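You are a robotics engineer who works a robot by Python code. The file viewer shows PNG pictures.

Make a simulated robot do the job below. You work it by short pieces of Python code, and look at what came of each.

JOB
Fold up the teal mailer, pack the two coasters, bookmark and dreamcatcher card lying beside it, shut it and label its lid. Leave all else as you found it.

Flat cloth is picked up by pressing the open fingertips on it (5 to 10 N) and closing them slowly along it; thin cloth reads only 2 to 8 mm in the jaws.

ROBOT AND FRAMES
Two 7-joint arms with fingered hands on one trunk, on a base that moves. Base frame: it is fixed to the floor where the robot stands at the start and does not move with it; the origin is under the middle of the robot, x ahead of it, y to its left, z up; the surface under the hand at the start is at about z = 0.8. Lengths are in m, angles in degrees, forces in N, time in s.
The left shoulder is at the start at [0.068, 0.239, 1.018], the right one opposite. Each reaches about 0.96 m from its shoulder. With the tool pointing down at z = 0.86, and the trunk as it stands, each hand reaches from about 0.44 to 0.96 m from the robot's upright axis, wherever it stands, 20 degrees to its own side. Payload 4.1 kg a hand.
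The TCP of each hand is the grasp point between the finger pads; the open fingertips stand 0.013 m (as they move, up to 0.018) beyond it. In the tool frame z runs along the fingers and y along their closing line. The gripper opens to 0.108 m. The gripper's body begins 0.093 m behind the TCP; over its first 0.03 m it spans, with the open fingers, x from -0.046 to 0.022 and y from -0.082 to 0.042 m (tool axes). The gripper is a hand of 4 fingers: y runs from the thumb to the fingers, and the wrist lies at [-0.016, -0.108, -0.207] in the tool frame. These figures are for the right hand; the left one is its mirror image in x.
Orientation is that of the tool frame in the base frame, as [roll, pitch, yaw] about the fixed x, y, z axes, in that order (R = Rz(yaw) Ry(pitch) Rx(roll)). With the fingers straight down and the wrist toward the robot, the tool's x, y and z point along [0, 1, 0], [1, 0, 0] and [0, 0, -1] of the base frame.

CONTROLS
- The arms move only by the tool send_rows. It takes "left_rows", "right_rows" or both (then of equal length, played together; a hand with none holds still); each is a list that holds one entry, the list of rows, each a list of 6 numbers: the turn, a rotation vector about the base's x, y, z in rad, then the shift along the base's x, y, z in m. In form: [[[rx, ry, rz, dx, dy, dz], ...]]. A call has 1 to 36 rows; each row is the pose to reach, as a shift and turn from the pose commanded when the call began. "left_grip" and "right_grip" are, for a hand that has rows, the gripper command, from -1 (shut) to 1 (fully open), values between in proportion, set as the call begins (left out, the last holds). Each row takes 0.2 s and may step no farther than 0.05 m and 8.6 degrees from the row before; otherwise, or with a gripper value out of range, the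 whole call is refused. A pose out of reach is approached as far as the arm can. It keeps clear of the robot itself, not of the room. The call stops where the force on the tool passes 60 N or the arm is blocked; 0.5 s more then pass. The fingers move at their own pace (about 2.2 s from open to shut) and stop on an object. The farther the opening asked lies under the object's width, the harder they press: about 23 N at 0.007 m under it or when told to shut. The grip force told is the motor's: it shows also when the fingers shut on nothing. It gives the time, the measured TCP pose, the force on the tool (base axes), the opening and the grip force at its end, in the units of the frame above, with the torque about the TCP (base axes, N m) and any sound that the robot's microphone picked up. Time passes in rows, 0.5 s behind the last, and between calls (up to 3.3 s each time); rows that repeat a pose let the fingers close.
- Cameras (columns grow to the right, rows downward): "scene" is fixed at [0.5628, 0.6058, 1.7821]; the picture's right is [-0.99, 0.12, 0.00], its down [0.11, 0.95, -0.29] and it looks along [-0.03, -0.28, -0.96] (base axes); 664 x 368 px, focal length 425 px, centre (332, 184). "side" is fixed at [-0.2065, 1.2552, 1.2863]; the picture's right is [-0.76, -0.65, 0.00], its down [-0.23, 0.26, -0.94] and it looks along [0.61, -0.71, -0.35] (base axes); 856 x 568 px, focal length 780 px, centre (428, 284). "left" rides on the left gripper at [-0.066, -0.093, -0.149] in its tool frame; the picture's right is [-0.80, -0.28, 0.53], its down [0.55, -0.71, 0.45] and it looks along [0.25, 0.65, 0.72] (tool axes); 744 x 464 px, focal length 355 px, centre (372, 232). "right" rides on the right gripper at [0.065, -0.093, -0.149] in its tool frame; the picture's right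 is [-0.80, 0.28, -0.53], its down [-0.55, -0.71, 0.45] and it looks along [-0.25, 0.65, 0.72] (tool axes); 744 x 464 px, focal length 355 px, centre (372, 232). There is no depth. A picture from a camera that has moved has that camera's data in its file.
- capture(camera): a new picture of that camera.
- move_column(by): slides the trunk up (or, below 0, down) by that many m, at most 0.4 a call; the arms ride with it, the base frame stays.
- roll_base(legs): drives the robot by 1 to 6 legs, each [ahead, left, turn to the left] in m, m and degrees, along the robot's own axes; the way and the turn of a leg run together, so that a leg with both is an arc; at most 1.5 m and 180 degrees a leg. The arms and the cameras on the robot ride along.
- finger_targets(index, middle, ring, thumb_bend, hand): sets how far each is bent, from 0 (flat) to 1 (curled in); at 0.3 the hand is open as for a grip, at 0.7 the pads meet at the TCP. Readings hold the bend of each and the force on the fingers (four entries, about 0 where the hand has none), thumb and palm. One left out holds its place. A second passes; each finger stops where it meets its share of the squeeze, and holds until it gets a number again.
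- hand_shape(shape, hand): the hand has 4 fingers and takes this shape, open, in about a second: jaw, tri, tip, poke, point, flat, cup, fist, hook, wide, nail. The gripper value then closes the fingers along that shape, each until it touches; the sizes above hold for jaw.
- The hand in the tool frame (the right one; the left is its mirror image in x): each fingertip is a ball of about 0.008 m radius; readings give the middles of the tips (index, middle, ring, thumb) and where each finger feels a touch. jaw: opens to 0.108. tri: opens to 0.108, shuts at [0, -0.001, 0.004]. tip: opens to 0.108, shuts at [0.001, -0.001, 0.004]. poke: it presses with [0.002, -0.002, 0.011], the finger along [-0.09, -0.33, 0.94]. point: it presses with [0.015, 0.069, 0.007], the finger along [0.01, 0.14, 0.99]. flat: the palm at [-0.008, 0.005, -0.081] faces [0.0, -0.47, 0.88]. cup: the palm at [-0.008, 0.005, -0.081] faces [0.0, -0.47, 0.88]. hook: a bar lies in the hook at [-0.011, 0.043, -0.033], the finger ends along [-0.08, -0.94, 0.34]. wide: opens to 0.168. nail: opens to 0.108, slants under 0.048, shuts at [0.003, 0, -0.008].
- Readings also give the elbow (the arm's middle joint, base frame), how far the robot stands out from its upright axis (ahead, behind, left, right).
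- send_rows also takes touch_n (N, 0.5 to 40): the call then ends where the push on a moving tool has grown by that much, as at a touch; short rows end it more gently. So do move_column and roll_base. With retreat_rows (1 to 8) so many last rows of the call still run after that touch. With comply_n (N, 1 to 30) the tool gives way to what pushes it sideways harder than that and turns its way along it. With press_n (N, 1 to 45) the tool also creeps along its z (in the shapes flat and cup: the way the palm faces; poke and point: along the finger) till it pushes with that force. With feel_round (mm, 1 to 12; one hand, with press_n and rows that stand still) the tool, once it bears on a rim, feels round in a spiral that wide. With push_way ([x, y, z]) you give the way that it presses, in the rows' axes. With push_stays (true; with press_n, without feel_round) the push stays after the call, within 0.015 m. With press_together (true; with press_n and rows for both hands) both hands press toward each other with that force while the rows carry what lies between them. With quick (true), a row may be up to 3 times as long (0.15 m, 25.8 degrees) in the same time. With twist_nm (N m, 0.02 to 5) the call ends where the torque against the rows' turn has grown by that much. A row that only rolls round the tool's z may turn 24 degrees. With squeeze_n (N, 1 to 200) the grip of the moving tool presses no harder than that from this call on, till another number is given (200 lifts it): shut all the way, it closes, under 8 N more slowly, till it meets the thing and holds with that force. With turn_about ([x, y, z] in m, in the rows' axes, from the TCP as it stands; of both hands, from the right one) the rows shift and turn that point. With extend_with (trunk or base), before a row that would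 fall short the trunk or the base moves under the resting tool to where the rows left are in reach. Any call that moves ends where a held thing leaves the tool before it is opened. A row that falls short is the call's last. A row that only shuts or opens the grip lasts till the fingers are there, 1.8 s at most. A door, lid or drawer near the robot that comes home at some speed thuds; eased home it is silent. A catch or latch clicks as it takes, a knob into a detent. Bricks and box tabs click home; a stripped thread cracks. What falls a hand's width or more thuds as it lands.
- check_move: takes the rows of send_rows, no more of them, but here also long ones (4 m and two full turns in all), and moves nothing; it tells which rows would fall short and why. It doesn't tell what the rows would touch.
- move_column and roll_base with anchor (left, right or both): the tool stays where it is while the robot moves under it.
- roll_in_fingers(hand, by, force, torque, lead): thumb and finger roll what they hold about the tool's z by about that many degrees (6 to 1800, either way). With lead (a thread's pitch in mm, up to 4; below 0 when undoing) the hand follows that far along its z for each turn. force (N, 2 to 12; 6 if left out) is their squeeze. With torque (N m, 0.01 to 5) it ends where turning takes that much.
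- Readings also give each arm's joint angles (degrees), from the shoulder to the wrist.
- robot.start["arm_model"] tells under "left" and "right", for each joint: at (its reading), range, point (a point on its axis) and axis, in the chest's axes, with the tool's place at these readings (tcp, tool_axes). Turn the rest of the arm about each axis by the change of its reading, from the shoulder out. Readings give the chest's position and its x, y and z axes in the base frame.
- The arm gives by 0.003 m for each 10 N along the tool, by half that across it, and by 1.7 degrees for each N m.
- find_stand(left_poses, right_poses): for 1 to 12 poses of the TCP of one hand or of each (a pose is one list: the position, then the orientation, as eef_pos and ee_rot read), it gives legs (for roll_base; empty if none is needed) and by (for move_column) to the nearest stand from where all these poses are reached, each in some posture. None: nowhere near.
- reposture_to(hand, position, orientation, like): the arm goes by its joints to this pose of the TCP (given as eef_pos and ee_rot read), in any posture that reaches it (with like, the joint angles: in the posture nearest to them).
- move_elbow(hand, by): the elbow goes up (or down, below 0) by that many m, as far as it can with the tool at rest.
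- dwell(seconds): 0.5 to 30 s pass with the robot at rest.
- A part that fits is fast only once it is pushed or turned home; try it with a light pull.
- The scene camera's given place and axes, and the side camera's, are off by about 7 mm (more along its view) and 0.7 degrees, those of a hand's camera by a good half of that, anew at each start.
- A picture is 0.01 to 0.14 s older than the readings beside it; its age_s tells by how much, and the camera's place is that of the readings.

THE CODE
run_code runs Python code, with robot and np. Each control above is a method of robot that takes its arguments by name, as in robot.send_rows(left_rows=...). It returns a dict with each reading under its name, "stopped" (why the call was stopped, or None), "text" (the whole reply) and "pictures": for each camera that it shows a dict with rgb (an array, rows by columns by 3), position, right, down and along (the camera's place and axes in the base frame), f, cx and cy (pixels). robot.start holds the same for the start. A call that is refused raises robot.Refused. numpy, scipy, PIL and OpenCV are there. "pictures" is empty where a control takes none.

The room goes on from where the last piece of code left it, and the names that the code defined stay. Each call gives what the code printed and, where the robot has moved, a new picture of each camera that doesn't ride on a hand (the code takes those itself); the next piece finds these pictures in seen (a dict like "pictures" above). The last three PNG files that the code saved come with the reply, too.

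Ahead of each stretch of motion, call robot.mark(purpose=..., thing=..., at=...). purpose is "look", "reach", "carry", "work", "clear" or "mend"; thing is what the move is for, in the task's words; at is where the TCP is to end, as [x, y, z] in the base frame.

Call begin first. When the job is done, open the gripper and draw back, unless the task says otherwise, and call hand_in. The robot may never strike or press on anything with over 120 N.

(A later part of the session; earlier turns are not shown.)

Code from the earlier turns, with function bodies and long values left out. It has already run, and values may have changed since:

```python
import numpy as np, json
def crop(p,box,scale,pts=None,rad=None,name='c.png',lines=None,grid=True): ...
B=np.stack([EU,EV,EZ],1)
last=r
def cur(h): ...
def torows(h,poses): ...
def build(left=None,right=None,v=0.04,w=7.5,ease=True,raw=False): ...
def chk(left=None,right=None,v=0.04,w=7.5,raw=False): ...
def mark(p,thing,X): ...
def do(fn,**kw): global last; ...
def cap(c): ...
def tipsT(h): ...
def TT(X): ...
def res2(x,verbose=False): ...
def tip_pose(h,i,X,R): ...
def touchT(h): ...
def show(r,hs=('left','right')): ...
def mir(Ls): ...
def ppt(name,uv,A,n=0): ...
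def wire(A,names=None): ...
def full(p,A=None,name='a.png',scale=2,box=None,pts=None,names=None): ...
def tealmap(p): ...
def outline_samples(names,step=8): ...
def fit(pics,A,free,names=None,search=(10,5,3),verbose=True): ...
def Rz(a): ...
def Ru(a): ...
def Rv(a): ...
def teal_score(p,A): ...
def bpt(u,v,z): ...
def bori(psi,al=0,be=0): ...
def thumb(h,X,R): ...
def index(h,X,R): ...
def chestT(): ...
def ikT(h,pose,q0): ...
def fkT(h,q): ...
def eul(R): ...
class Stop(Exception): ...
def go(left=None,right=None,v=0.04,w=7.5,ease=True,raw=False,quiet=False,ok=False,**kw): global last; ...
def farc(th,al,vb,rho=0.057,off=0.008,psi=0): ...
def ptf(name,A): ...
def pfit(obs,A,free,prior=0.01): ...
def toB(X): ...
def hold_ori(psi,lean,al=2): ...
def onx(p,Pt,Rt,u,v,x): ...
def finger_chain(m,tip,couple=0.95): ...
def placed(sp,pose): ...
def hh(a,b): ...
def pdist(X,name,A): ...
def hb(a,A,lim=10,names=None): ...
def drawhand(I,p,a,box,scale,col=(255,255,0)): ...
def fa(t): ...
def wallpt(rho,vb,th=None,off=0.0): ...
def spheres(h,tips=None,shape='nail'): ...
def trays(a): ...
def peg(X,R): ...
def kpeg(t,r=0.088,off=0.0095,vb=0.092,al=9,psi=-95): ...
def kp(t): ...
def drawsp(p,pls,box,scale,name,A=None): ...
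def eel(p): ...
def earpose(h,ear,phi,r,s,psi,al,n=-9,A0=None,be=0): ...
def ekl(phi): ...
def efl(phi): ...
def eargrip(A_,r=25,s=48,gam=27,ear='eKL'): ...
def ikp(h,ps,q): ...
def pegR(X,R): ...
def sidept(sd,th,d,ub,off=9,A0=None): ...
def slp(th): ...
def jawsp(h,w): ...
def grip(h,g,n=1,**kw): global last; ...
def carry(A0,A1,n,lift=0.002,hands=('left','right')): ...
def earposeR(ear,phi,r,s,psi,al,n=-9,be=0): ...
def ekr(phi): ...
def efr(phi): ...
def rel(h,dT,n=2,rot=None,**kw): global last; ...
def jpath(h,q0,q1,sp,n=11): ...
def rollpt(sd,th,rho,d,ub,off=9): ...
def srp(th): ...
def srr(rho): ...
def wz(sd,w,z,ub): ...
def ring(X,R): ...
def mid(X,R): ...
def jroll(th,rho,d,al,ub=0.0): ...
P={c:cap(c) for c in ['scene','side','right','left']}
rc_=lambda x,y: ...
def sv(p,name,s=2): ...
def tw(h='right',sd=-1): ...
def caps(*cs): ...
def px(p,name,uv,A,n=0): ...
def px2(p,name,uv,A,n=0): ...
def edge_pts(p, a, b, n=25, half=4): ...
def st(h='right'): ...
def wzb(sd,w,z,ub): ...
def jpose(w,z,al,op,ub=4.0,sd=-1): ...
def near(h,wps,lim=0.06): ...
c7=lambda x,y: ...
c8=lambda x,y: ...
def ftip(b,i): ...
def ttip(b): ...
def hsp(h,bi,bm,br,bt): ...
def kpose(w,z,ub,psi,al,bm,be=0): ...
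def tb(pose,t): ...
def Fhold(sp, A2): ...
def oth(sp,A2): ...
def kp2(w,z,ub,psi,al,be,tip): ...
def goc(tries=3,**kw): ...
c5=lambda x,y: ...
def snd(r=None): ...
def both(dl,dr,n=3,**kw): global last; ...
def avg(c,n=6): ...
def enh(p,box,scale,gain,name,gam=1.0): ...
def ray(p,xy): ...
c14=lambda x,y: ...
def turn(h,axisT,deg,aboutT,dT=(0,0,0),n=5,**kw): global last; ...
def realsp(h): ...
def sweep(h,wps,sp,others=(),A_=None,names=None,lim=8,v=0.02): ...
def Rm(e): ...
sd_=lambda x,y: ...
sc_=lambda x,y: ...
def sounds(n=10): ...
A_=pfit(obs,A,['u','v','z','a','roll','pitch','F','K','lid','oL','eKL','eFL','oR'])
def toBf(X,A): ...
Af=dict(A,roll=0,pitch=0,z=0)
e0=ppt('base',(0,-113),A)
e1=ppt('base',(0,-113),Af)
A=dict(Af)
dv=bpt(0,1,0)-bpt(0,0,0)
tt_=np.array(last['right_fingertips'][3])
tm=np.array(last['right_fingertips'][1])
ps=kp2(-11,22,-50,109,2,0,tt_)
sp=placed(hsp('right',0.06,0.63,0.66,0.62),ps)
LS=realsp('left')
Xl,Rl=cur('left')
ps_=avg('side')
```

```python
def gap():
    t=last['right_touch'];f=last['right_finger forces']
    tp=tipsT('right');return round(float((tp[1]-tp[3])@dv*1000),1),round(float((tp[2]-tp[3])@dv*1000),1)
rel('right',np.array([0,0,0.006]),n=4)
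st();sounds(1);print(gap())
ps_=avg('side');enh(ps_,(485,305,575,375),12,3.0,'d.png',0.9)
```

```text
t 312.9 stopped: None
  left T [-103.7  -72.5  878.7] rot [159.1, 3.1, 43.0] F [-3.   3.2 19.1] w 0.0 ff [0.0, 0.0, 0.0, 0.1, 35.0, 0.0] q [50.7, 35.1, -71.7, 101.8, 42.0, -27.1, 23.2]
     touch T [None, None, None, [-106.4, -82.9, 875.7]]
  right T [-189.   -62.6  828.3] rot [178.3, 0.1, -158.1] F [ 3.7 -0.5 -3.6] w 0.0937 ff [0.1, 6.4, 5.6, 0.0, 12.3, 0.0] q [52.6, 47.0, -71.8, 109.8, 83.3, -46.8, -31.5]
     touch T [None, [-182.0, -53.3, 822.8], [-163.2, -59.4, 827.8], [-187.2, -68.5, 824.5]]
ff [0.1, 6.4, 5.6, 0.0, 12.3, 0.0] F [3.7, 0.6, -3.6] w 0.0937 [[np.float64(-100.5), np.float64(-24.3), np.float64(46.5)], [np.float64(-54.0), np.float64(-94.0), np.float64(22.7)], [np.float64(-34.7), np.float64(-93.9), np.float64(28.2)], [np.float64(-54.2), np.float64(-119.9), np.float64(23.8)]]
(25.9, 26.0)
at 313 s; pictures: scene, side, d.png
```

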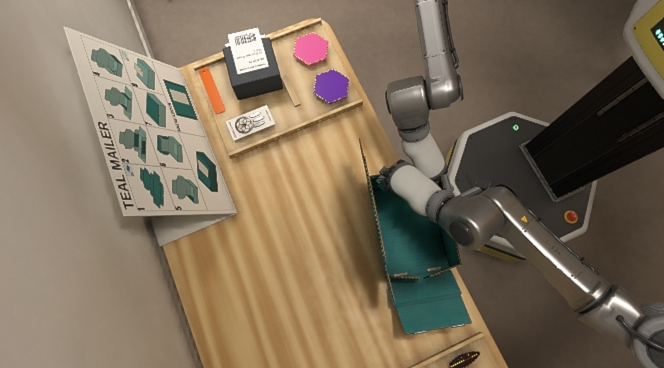

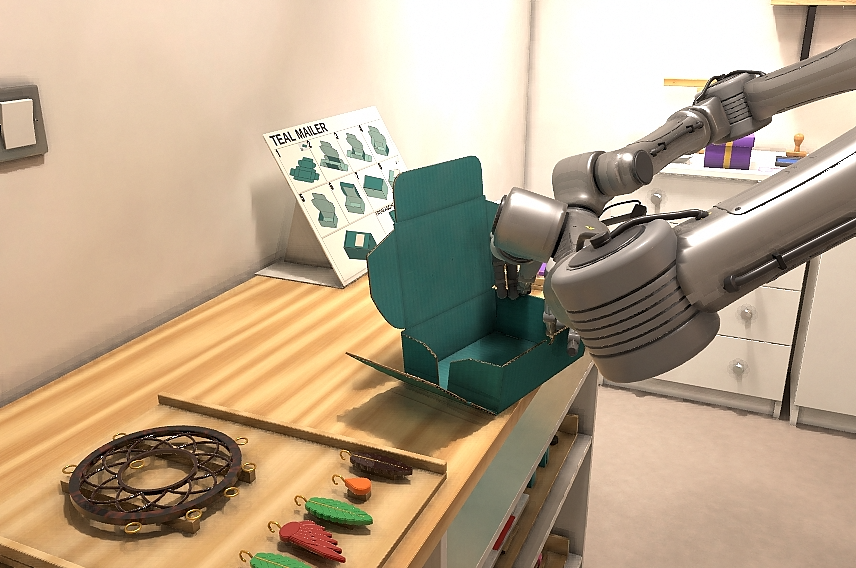

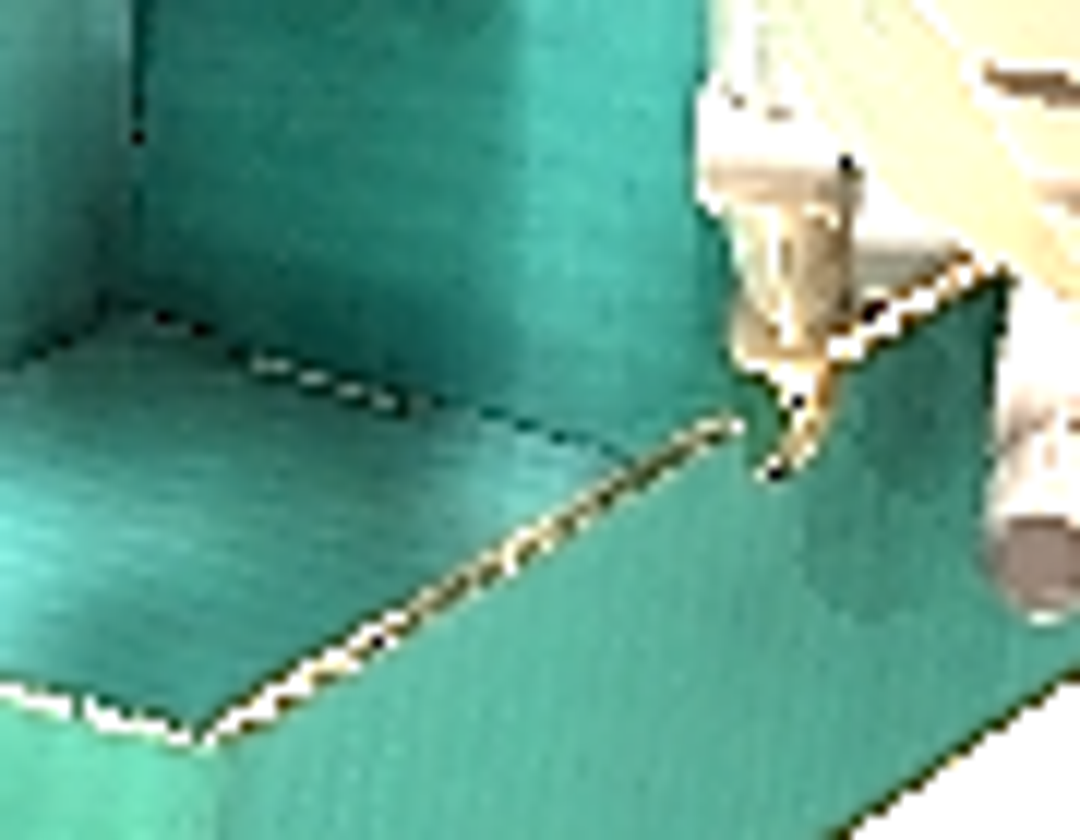

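```python
mark('work','top of the right side wall',cur('left')[0]+0.0065*dv)
d1=np.array([0,0,0.018]);d2=d1+0.0065*dv
rowsL=[[0,0,0]+[float(x) for x in B@d] for d in (d1*0.5,d1,d1+0.003*dv,d2,d2)]
rowsR=[[0,0,0]+[float(x) for x in B@(np.array([0,0,-0.002])*s)] for s in (0.5,1,1,1,1)]
do('send_rows',left_rows=[rowsL],right_rows=[rowsR])
print([toBf(x,A) for x in tipsT('left')],gap())
pr=avg('right',3);enh(pr,(470,320,640,464),6,2.0,'r.png',0.9)
do('send_rows',left_rows=[[[0]*6]*3],press_n=3,push_way=[0,0,-1])
print([toBf(x,A) for x in tipsT('left')],gap())
pr=avg('right',3);enh(pr,(470,320,640,464),6,2.0,'c.png',0.9)
ps_=avg('side');enh(ps_,(485,275,575,365),12,3.0,'d.png',0.9)
```

```text
t 314.5 stopped: None
  left T [-102.5  -65.   886.4] rot [160.1, 3.0, 43.1] F [ 0.4 -0.5 -0.6] w 0.0 ff [0.0, 0.0, 0.1, 0.0, 0.0, 0.1] q [51.6, 36.4, -71.7, 103.2, 42.9, -28.4, 23.5]
  right T [-189.8  -61.7  828.1] rot [178.1, 0.2, -158.2] F [-0.3  0.4 -0.6] w 0.0872 ff [0.1, 9.7, 1.7, 0.0, 10.7, 0.0] q [52.3, 47.1, -71.8, 110.1, 82.8, -46.5, -31.1]
     touch T [None, [-181.7, -53.4, 824.8], [-165.4, -63.6, 830.4], [-188.0, -61.0, 826.5]]
[array([24.9,  8.8, 83.4]), array([33.6, 30.3, 82.4]), array([48.7, 38.6, 85.3]), array([26.1, 19.1, 85.2])] (19.4, 14.7)
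t 317.3 stopped: None
  left T [-102.4  -65.5  882.6] rot [160.1, 3.0, 43.1] F [ 0.1  0.2 -0.2] w 0.0 ff [0.0, 0.0, 0.0, 0.1, 0.1, 0.0] q [51.4, 36.2, -71.8, 102.8, 42.8, -28.1, 23.2]
  right T [-189.8  -61.7  828. ] rot [178.0, 0.0, -158.2] F [-0.4  0.  -0.4] w 0.0872 ff [0.0, 10.0, 1.8, 0.1, 10.9, 0.0] q [52.3, 47.1, -71.8, 110.0, 82.8, -46.5, -31.1]
     touch T [None, [-181.6, -53.8, 825.0], [-165.4, -64.3, 830.6], [-187.8, -62.0, 826.0]]
[array([26.3,  8.2, 79.7]), array([33.2, 30. , 79.2]), array([49. , 38.1, 81.5]), array([26.3, 20.3, 81.5])] (19.4, 14.7)
at 321 s; pictures: scene, side, r.png, c.png, d.png
```

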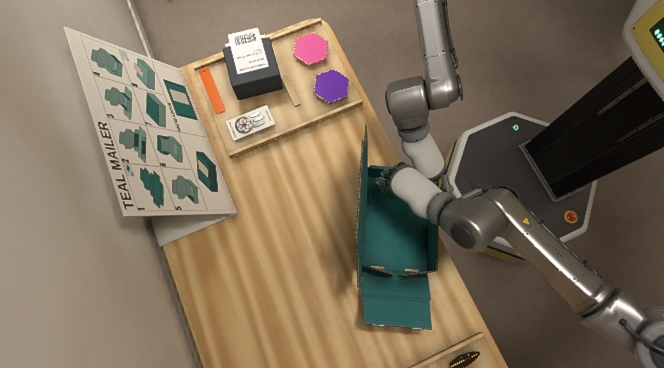

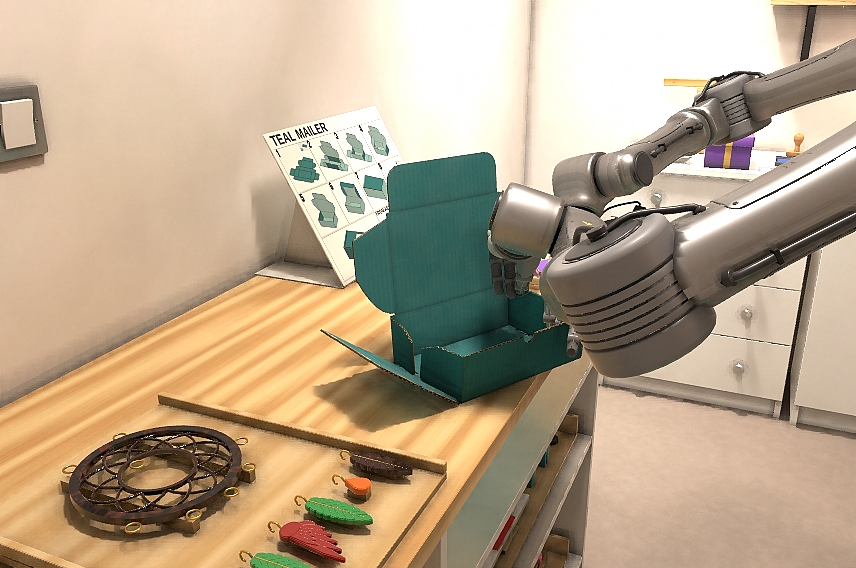

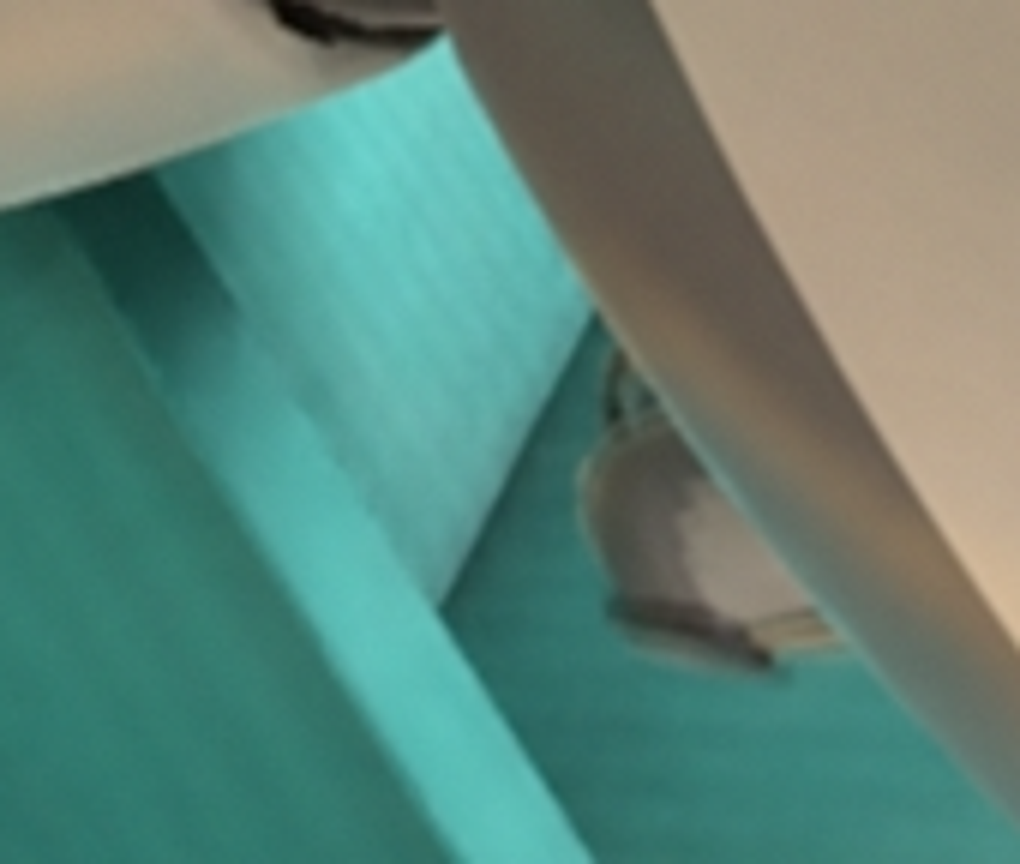

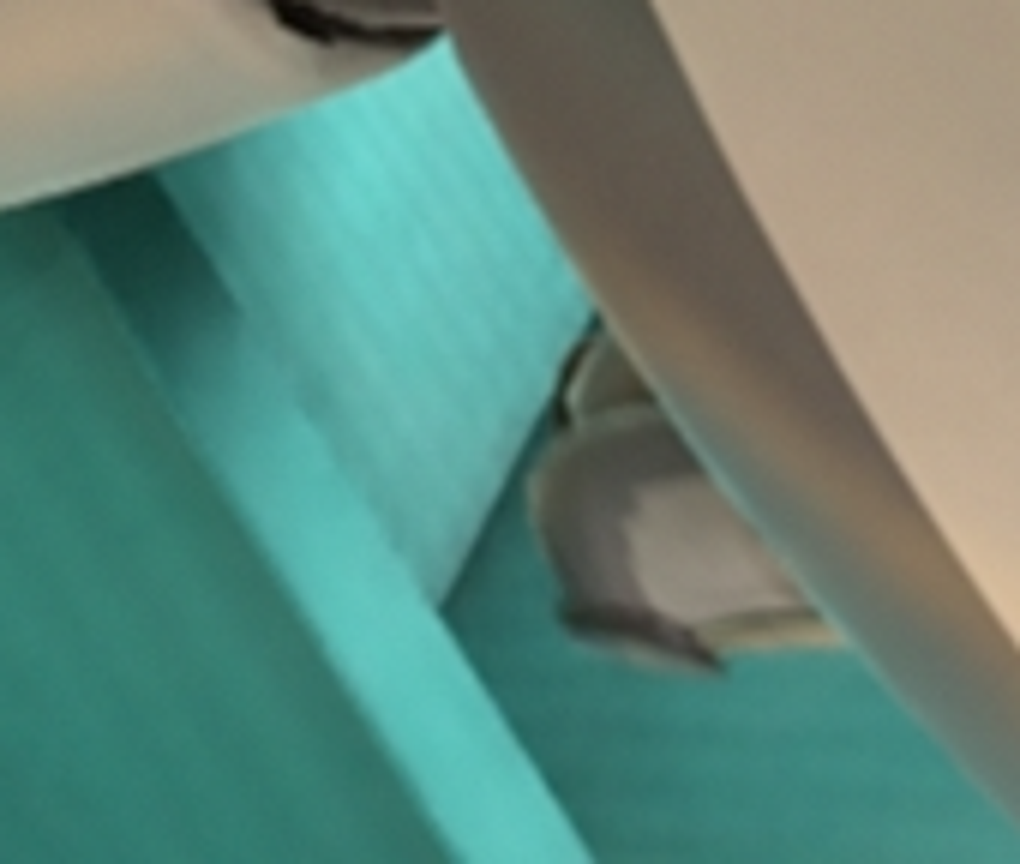

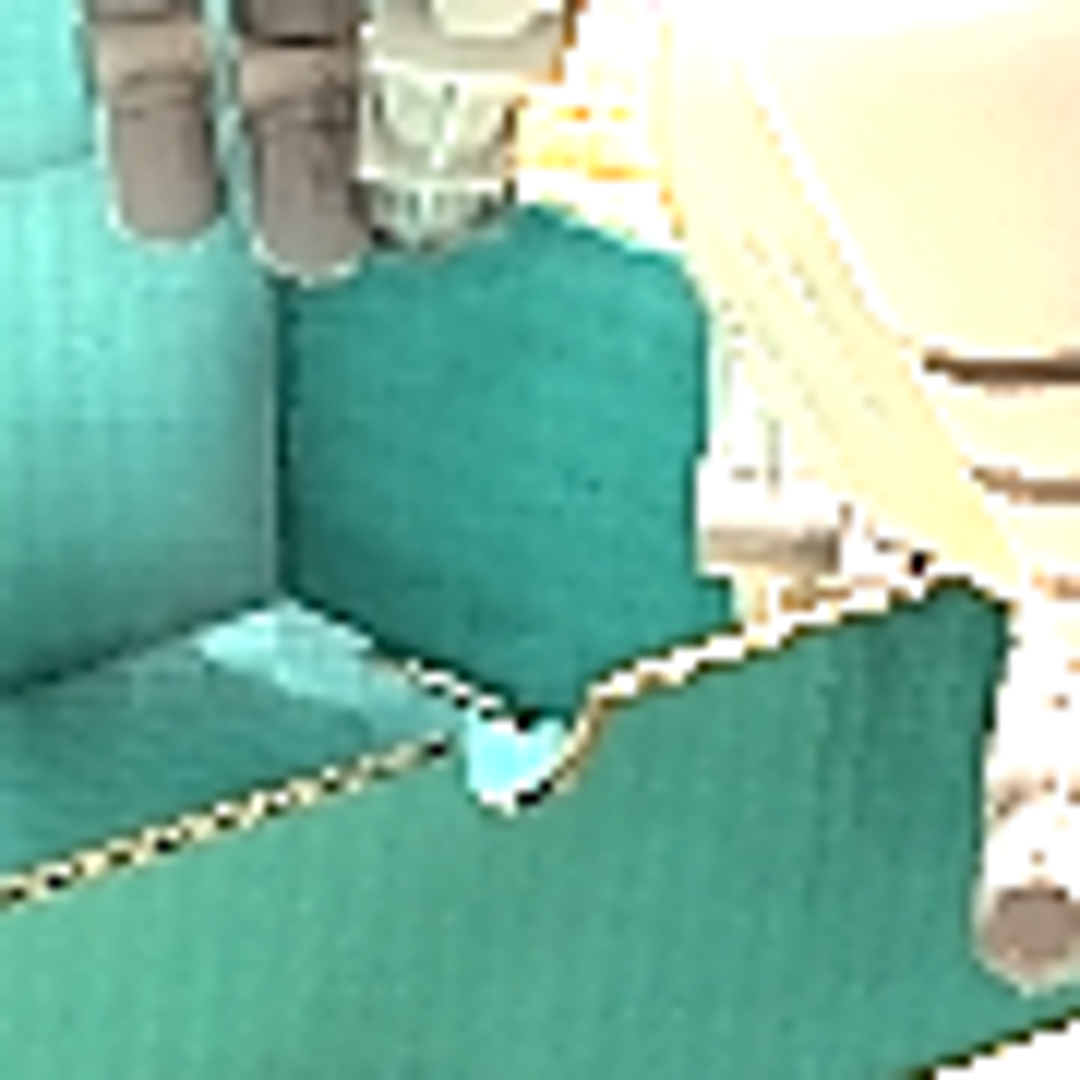

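```python
sounds(4)
caps('side','scene','right','left')
crop(P['side'],(310,130,610,420),4,name='d.png')
crop(P['scene'],(330,110,480,350),5,name='s.png')
sv(P['right'],'r.png')
```

```text
at 324 s; pictures: d.png, s.png, r.png
```

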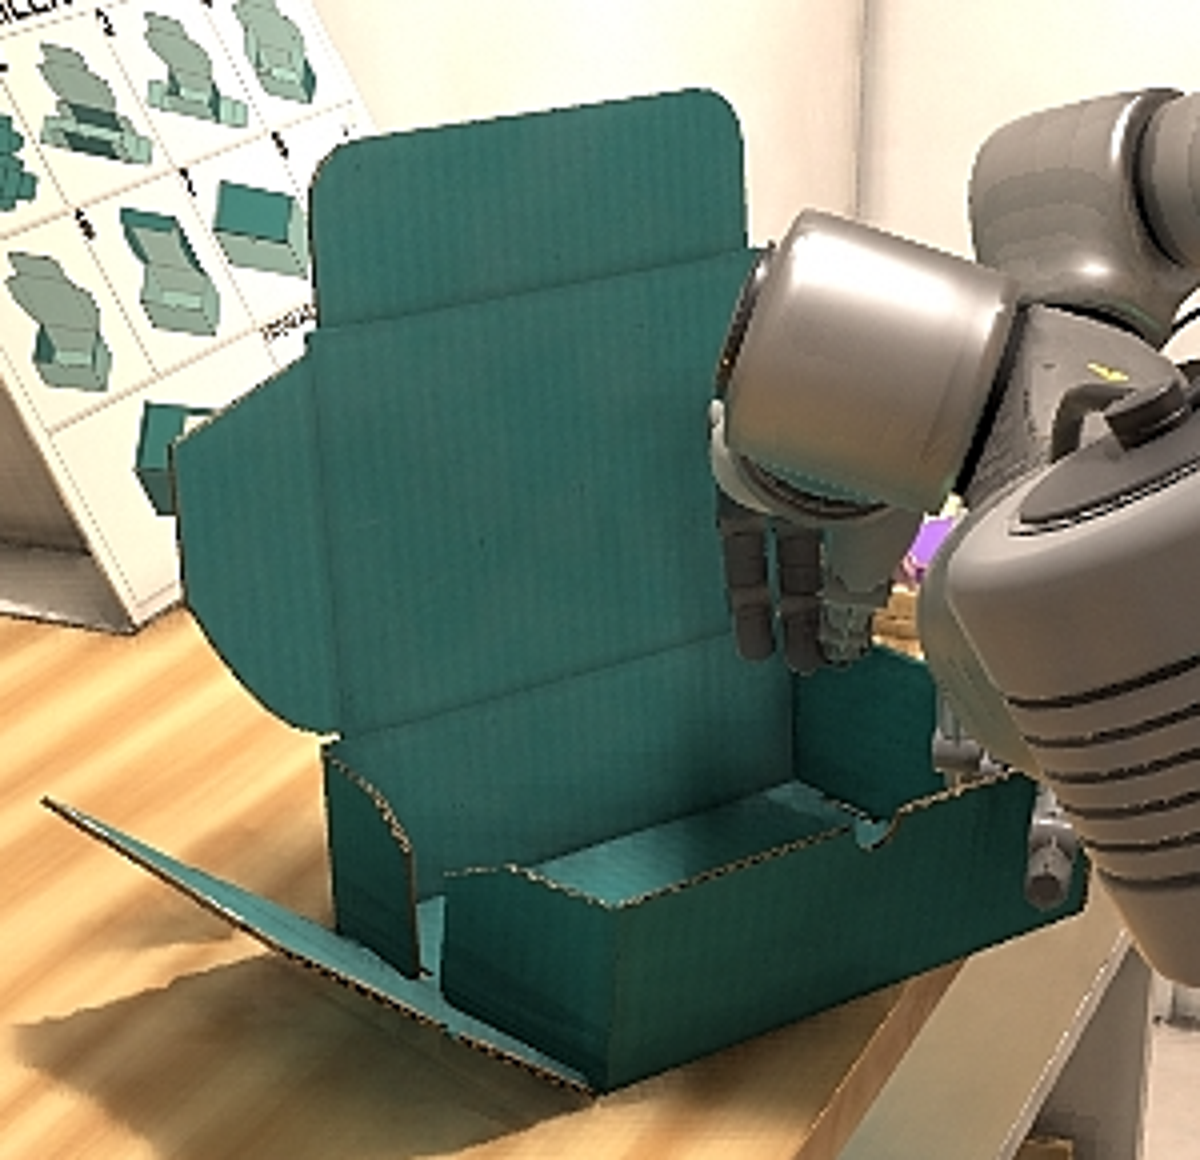

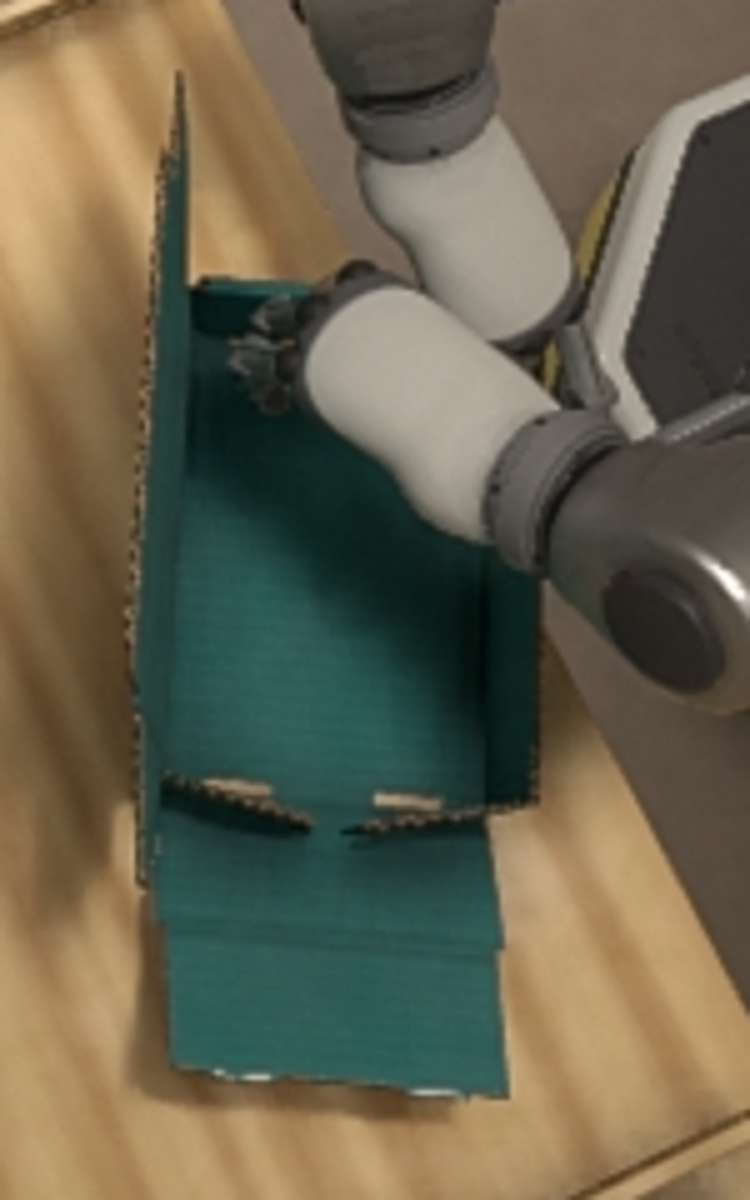

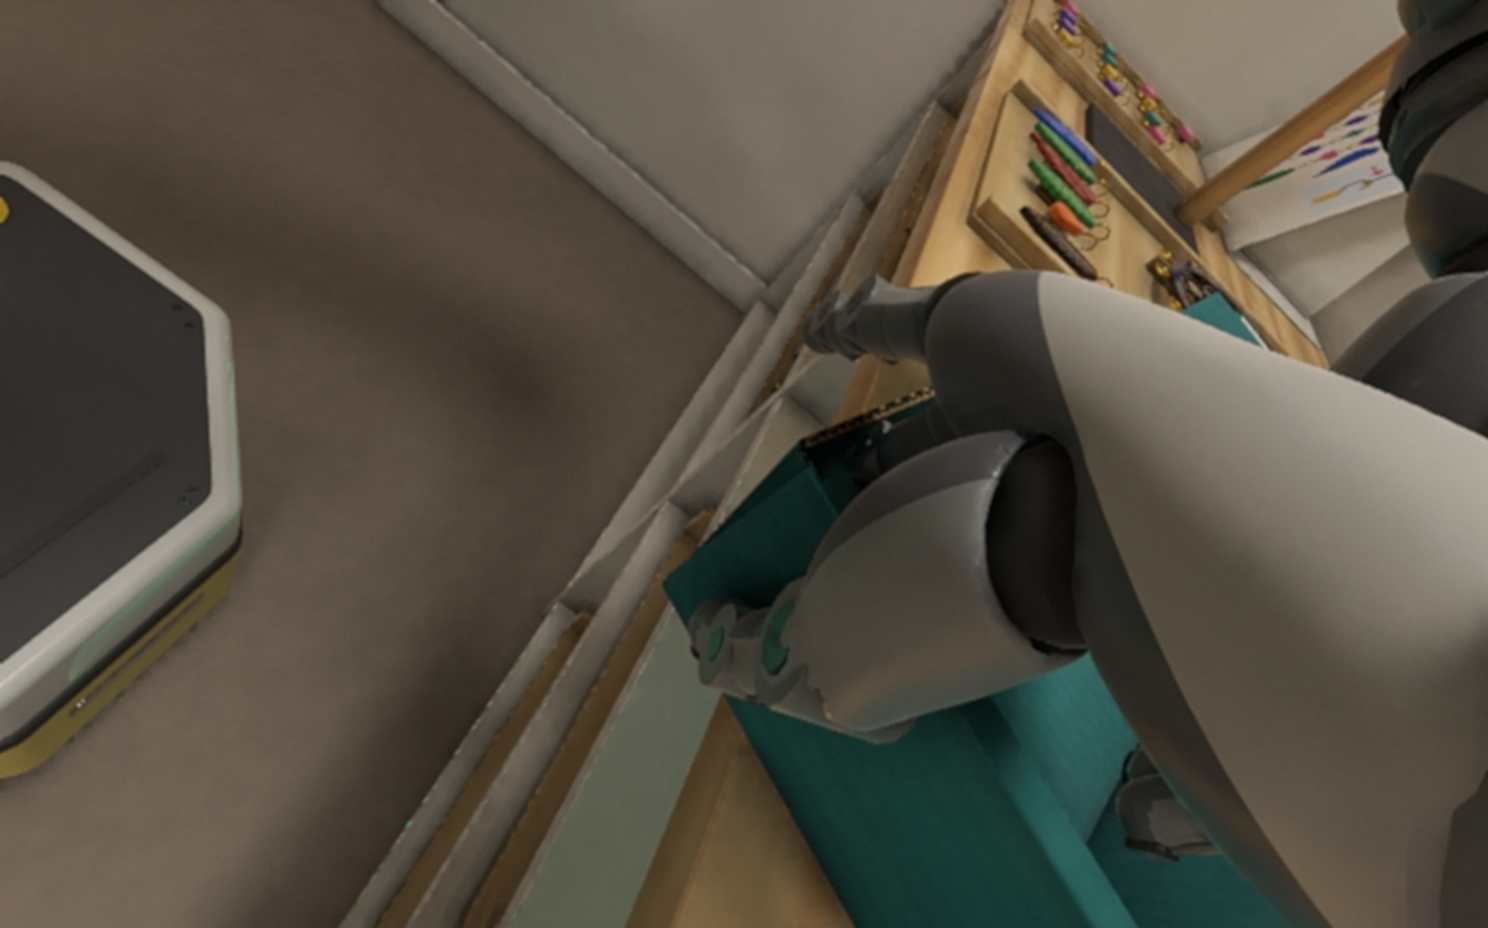

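```python
S_,C_,R_=P['side'],P['scene'],P['right']
sd2=lambda x,y:np.array([310+x/4,130+y/4]);sc2=lambda x,y:np.array([330+x/5,110+y/5])
obs=[(S_,'F',(-142.5,110.5),sd2(617,907)),(S_,'base',(-74,113),sd2(600,1092)),(S_,'K',(142.5,110.5),sd2(324,748)),(S_,'iL',(67.5,256.5),sd2(43,800)),(S_,'lid',(287,102.5),sd2(308,333)),(S_,'dL',(259,162),sd2(175,442)),(S_,'eKL',(124,180),sd2(410,848)),(S_,'eFL',(-124,180),sd2(445,875)),
(C_,'iL',(67.5,256.5),sc2(172,1067)),(C_,'iL',(-67.5,256.5),sc2(508,1097)),(C_,'F',(-142.5,110.5),sc2(537,802)),(C_,'dR',(259,-162),sc2(180,72)),
(R_,'oR',(-74,-113),np.array([331.5,291.5])),(R_,'F',(-142.5,-110.5),np.array([401,221.5])),(R_,'iL',(-67.5,256.5),np.array([609.5,146.5]))]
A_=pfit(obs,dict(A,a=-30,u=-0.08,v=0.015),['u','v','z','a','roll','pitch','F','K','lid','oL','eKL','eFL'])
A_.update(tR=85,iR=93,oR=90)
full(R_,A_,'r.png',2)
pl=avg('left',4);pl8=dict(pl,rgb=np.clip(pl['rgb']*1.8,0,255).astype(np.uint8));full(pl8,None,'l.png',2)
for h in ('left','right'): print(h,[toBf(x,A_) for x in tipsT(h)])
```

```text
{'u': np.float64(-85.7), 'v': np.float64(10.1), 'z': np.float64(0.5), 'a': np.float64(-29.0), 'roll': np.float64(-0.2), 'pitch': np.float64(0.3), 'F': np.float64(84.0), 'K': np.float64(83.7), 'lid': np.float64(0.5), 'oL': np.float64(35.9), 'eKL': np.float64(78.6), 'eFL': np.float64(75.7)} res [ 1.9 -1.2  0.4 -0.  -0.4 -0.6 -0.1 -0.2 -0.2 -0.3 -2.5  0.7  0.   0.2
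  0.2  0.4 -0.2  0.2 -0.5  0.1 -0.4  0.6  1.8 -0.   0.2 -0.1 -0.3  0.2
  0.  -0.1]
left [array([25.2, 23.8, 79.1]), array([26.6, 46.7, 78.7]), array([40. , 58.3, 81.1]), array([22.3, 35.6, 81. ])]
right [array([-118.1,   71.8,   45.5]), array([-53.6,  15.2,  22.7]), array([-34.9,  15. ,  29.1]), array([-55.5,  -5.3,  23.3])]
at 327 s; pictures: r.png, l.png
```

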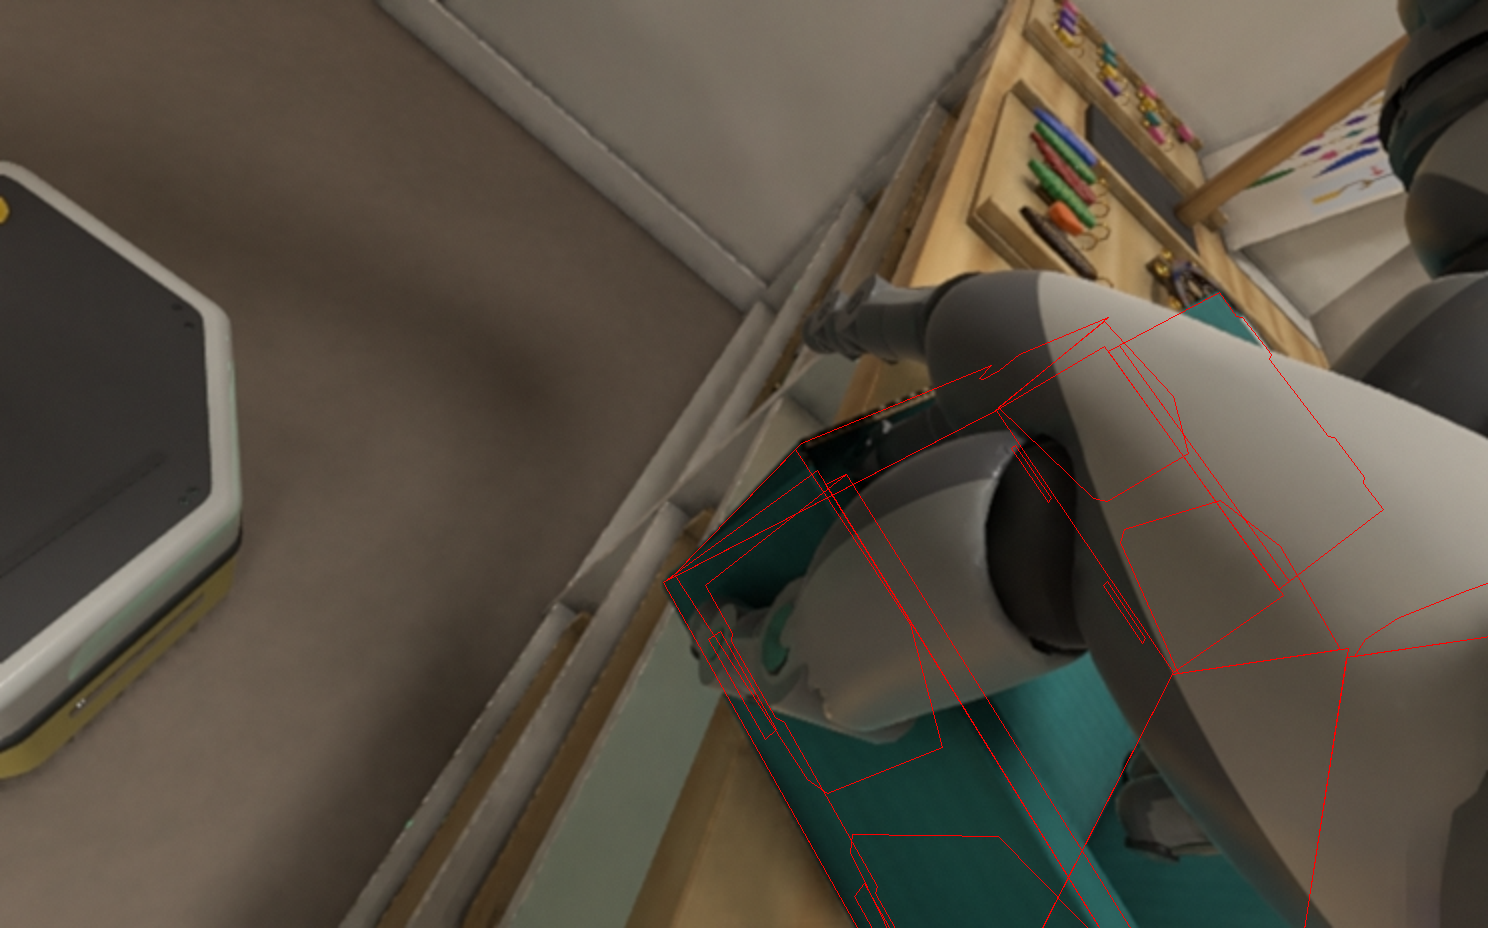

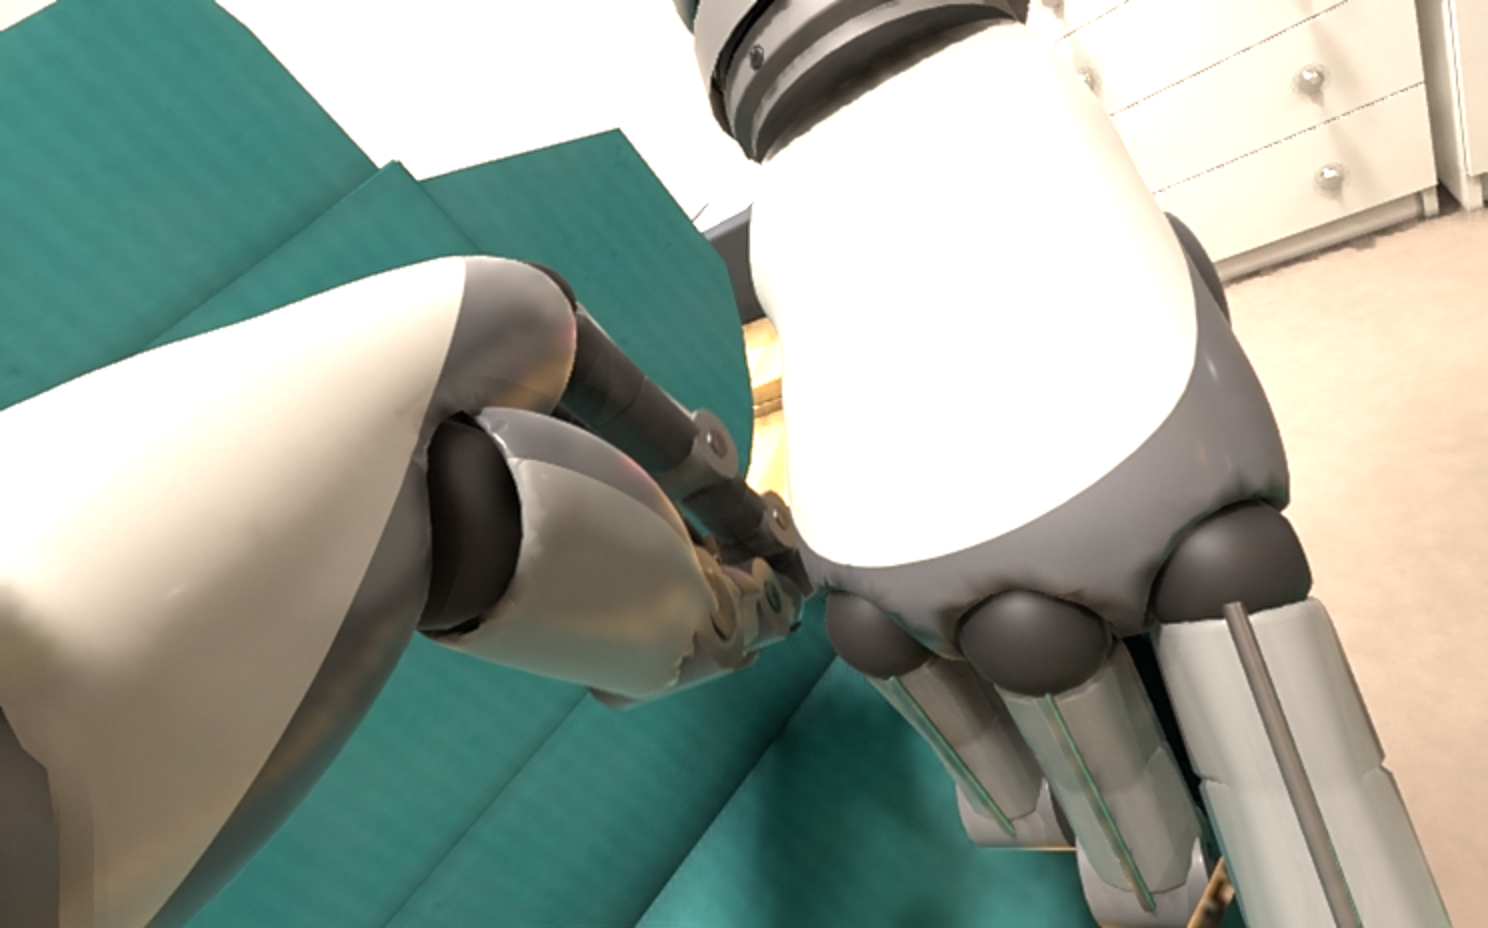

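```python
A=dict(A_,roll=0,pitch=0,z=0)
du=bpt(1,0,0)-bpt(0,0,0);dv=bpt(0,1,0)-bpt(0,0,0)
RS=realsp('right');tl=np.array(last['left_fingertips']);JS=spheres('left',tl,'jaw')
Xl,Rl=cur('left')
for psi,al,be,ub in [(None,0,0,30),(-45,20,-3,30),(-45,20,-3,35),(-50,20,-5,32),(-42,20,-5,35)]:
    R=Rl if psi is None else bori(psi,al,be)
    ps=(wzb(-1,5.5,80,ub)-R@tl[0],R);sp=placed(JS,ps)
    print(psi,al,be,ub,hh(sp,RS),hb(sp,A,15,['lid','dR','K']),ikp('left',ps,np.array(last['left_joint angles']))[1:])
```

```text
None 0 0 30 (7, 't1', 'palm') {} (0.0, 42)
-45 20 -3 30 (17, 't1', 'palm') {} (0.0, 45)
-45 20 -3 35 (21, 't1', 'palm') {'lid': (13, 'r1')} (0.0, 46)
-50 20 -5 32 (24, 't1', 'palm') {'lid': (12, 'r1')} (0.0, 50)
-42 20 -5 35 (20, 't1', 'palm') {'lid': (13, 'r1')} (0.0, 46)
at 327 s; pictures: none, as the robot has not moved
```

```python
R=bori(-42,20,-4)
Pa=(wzb(-1,6.0,87,31)-R@tl[0],R);Pb=(wzb(-1,18,88,29)-bori(-36,20,-4)@tl[0],bori(-36,20,-4))
near('left',[Pb,Pa],0.03)
mark('work','top of the right side wall',Pa[0]-np.array([0,0,0.008]))
go(left=[Pb,Pa],v=0.008,w=3,ok=True)
print([toBf(x,A) for x in tipsT('left')],gap())
rel('left',np.array([0,0,-0.014]),n=7,touch_n=2)
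print([toBf(x,A) for x in tipsT('left')],gap())
pr=avg('right',3);enh(pr,(470,320,640,464),6,2.0,'r.png',0.9)
do('send_rows',left_rows=[[[0]*6]*5],press_n=20,push_way=[0,0,-1],push_stays=True)
print([toBf(x,A) for x in tipsT('left')],gap());sounds(3)
pr=avg('right',3);enh(pr,(470,320,640,464),6,2.0,'c.png',0.9)
ps_=avg('side');enh(ps_,(485,275,575,365),12,2.5,'d.png',0.9)
```

```text
t 329.9 stopped: None
  left T [-105.4  -83.7  890.2] rot [159.8, 4.0, 35.9] F [-0.9  0.1 -0.3] w 0.0 ff [0.0, 0.1, 0.0, 0.1, 0.1, 0.0] q [59.8, 36.5, -79.0, 100.4, 57.5, -21.2, 14.2]
  right T [-189.9  -61.8  828. ] rot [178.2, 0.0, -158.4] F [1.2 0.2 0.7] w 0.0871 ff [0.0, 10.0, 1.8, 0.0, 11.3, 0.0] q [52.3, 47.1, -71.9, 110.1, 82.7, -46.5, -31.0]
     touch T [None, [-181.8, -53.6, 823.7], [-165.5, -64.1, 829.9], [-188.3, -61.5, 825.3]]
[array([28. ,  6.3, 86.7]), array([33.9, 30.1, 85.5]), array([48.9, 38.7, 88.6]), array([28.5, 18.4, 89.2])] (20.5, 20.2)
t 331.8 stopped: stopped in row 6 (left hand): the force on the tool changed by as much as was asked; the commanded pose now lies on the row's line, as far along as the tool got
  left T [-103.4  -85.9  882. ] rot [159.7, 4.0, 35.9] F [0.5 0.8 1.8] w 0.0 ff [0.0, 0.1, 0.0, 0.1, 0.0, 0.0] q [59.4, 36.0, -79.3, 99.5, 57.5, -20.6, 13.6]
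  right T [-189.9  -61.8  827.9] rot [178.0, 0.1, -158.2] F [-0.9  0.6 -0.4] w 0.0871 ff [0.0, 10.1, 1.8, 0.1, 11.1, 0.1] q [52.3, 47.1, -71.8, 110.0, 82.8, -46.5, -31.0]
     touch T [None, [-181.7, -54.1, 824.8], [-165.7, -63.6, 830.9], [-188.8, -62.1, 825.5]]
[array([32. ,  6.8, 77.6]), array([37.7, 28. , 78.2]), array([52.2, 38. , 80.4]), array([30.3, 17.5, 81. ])] (20.5, 20.3)
t 334.7 stopped: None
  left T [-104.7  -85.8  879.8] rot [158.8, 4.0, 35.8] F [ 1.7 -0.4 18.8] w 0.0 ff [22.8, 0.0, 0.1, 0.1, 0.0, 0.0] q [59.0, 35.8, -79.4, 98.9, 57.8, -19.3, 12.9]
     touch T [[-109.0, -99.7, 874.3], None, None, None]
  right T [-190.1  -61.8  827.9] rot [178.0, 0.0, -158.4] F [ 2.2  0.5 -0.2] w 0.0871 ff [0.0, 10.9, 1.9, 0.0, 10.7, 0.0] q [52.3, 47.0, -71.8, 109.8, 82.9, -46.4, -31.3]
     touch T [None, [-181.7, -54.0, 824.2], [-166.1, -62.6, 830.7], [-187.5, -61.5, 826.0]]
  >> left_still pressing with: 20
[array([30.6,  4.9, 76.6]), array([35.3, 28.3, 75.8]), array([48. , 40.4, 77.1]), array([29.1, 17.1, 77.4])] (21.1, 20.2)
at 338 s; pictures: scene, side, r.png, c.png, d.png
```

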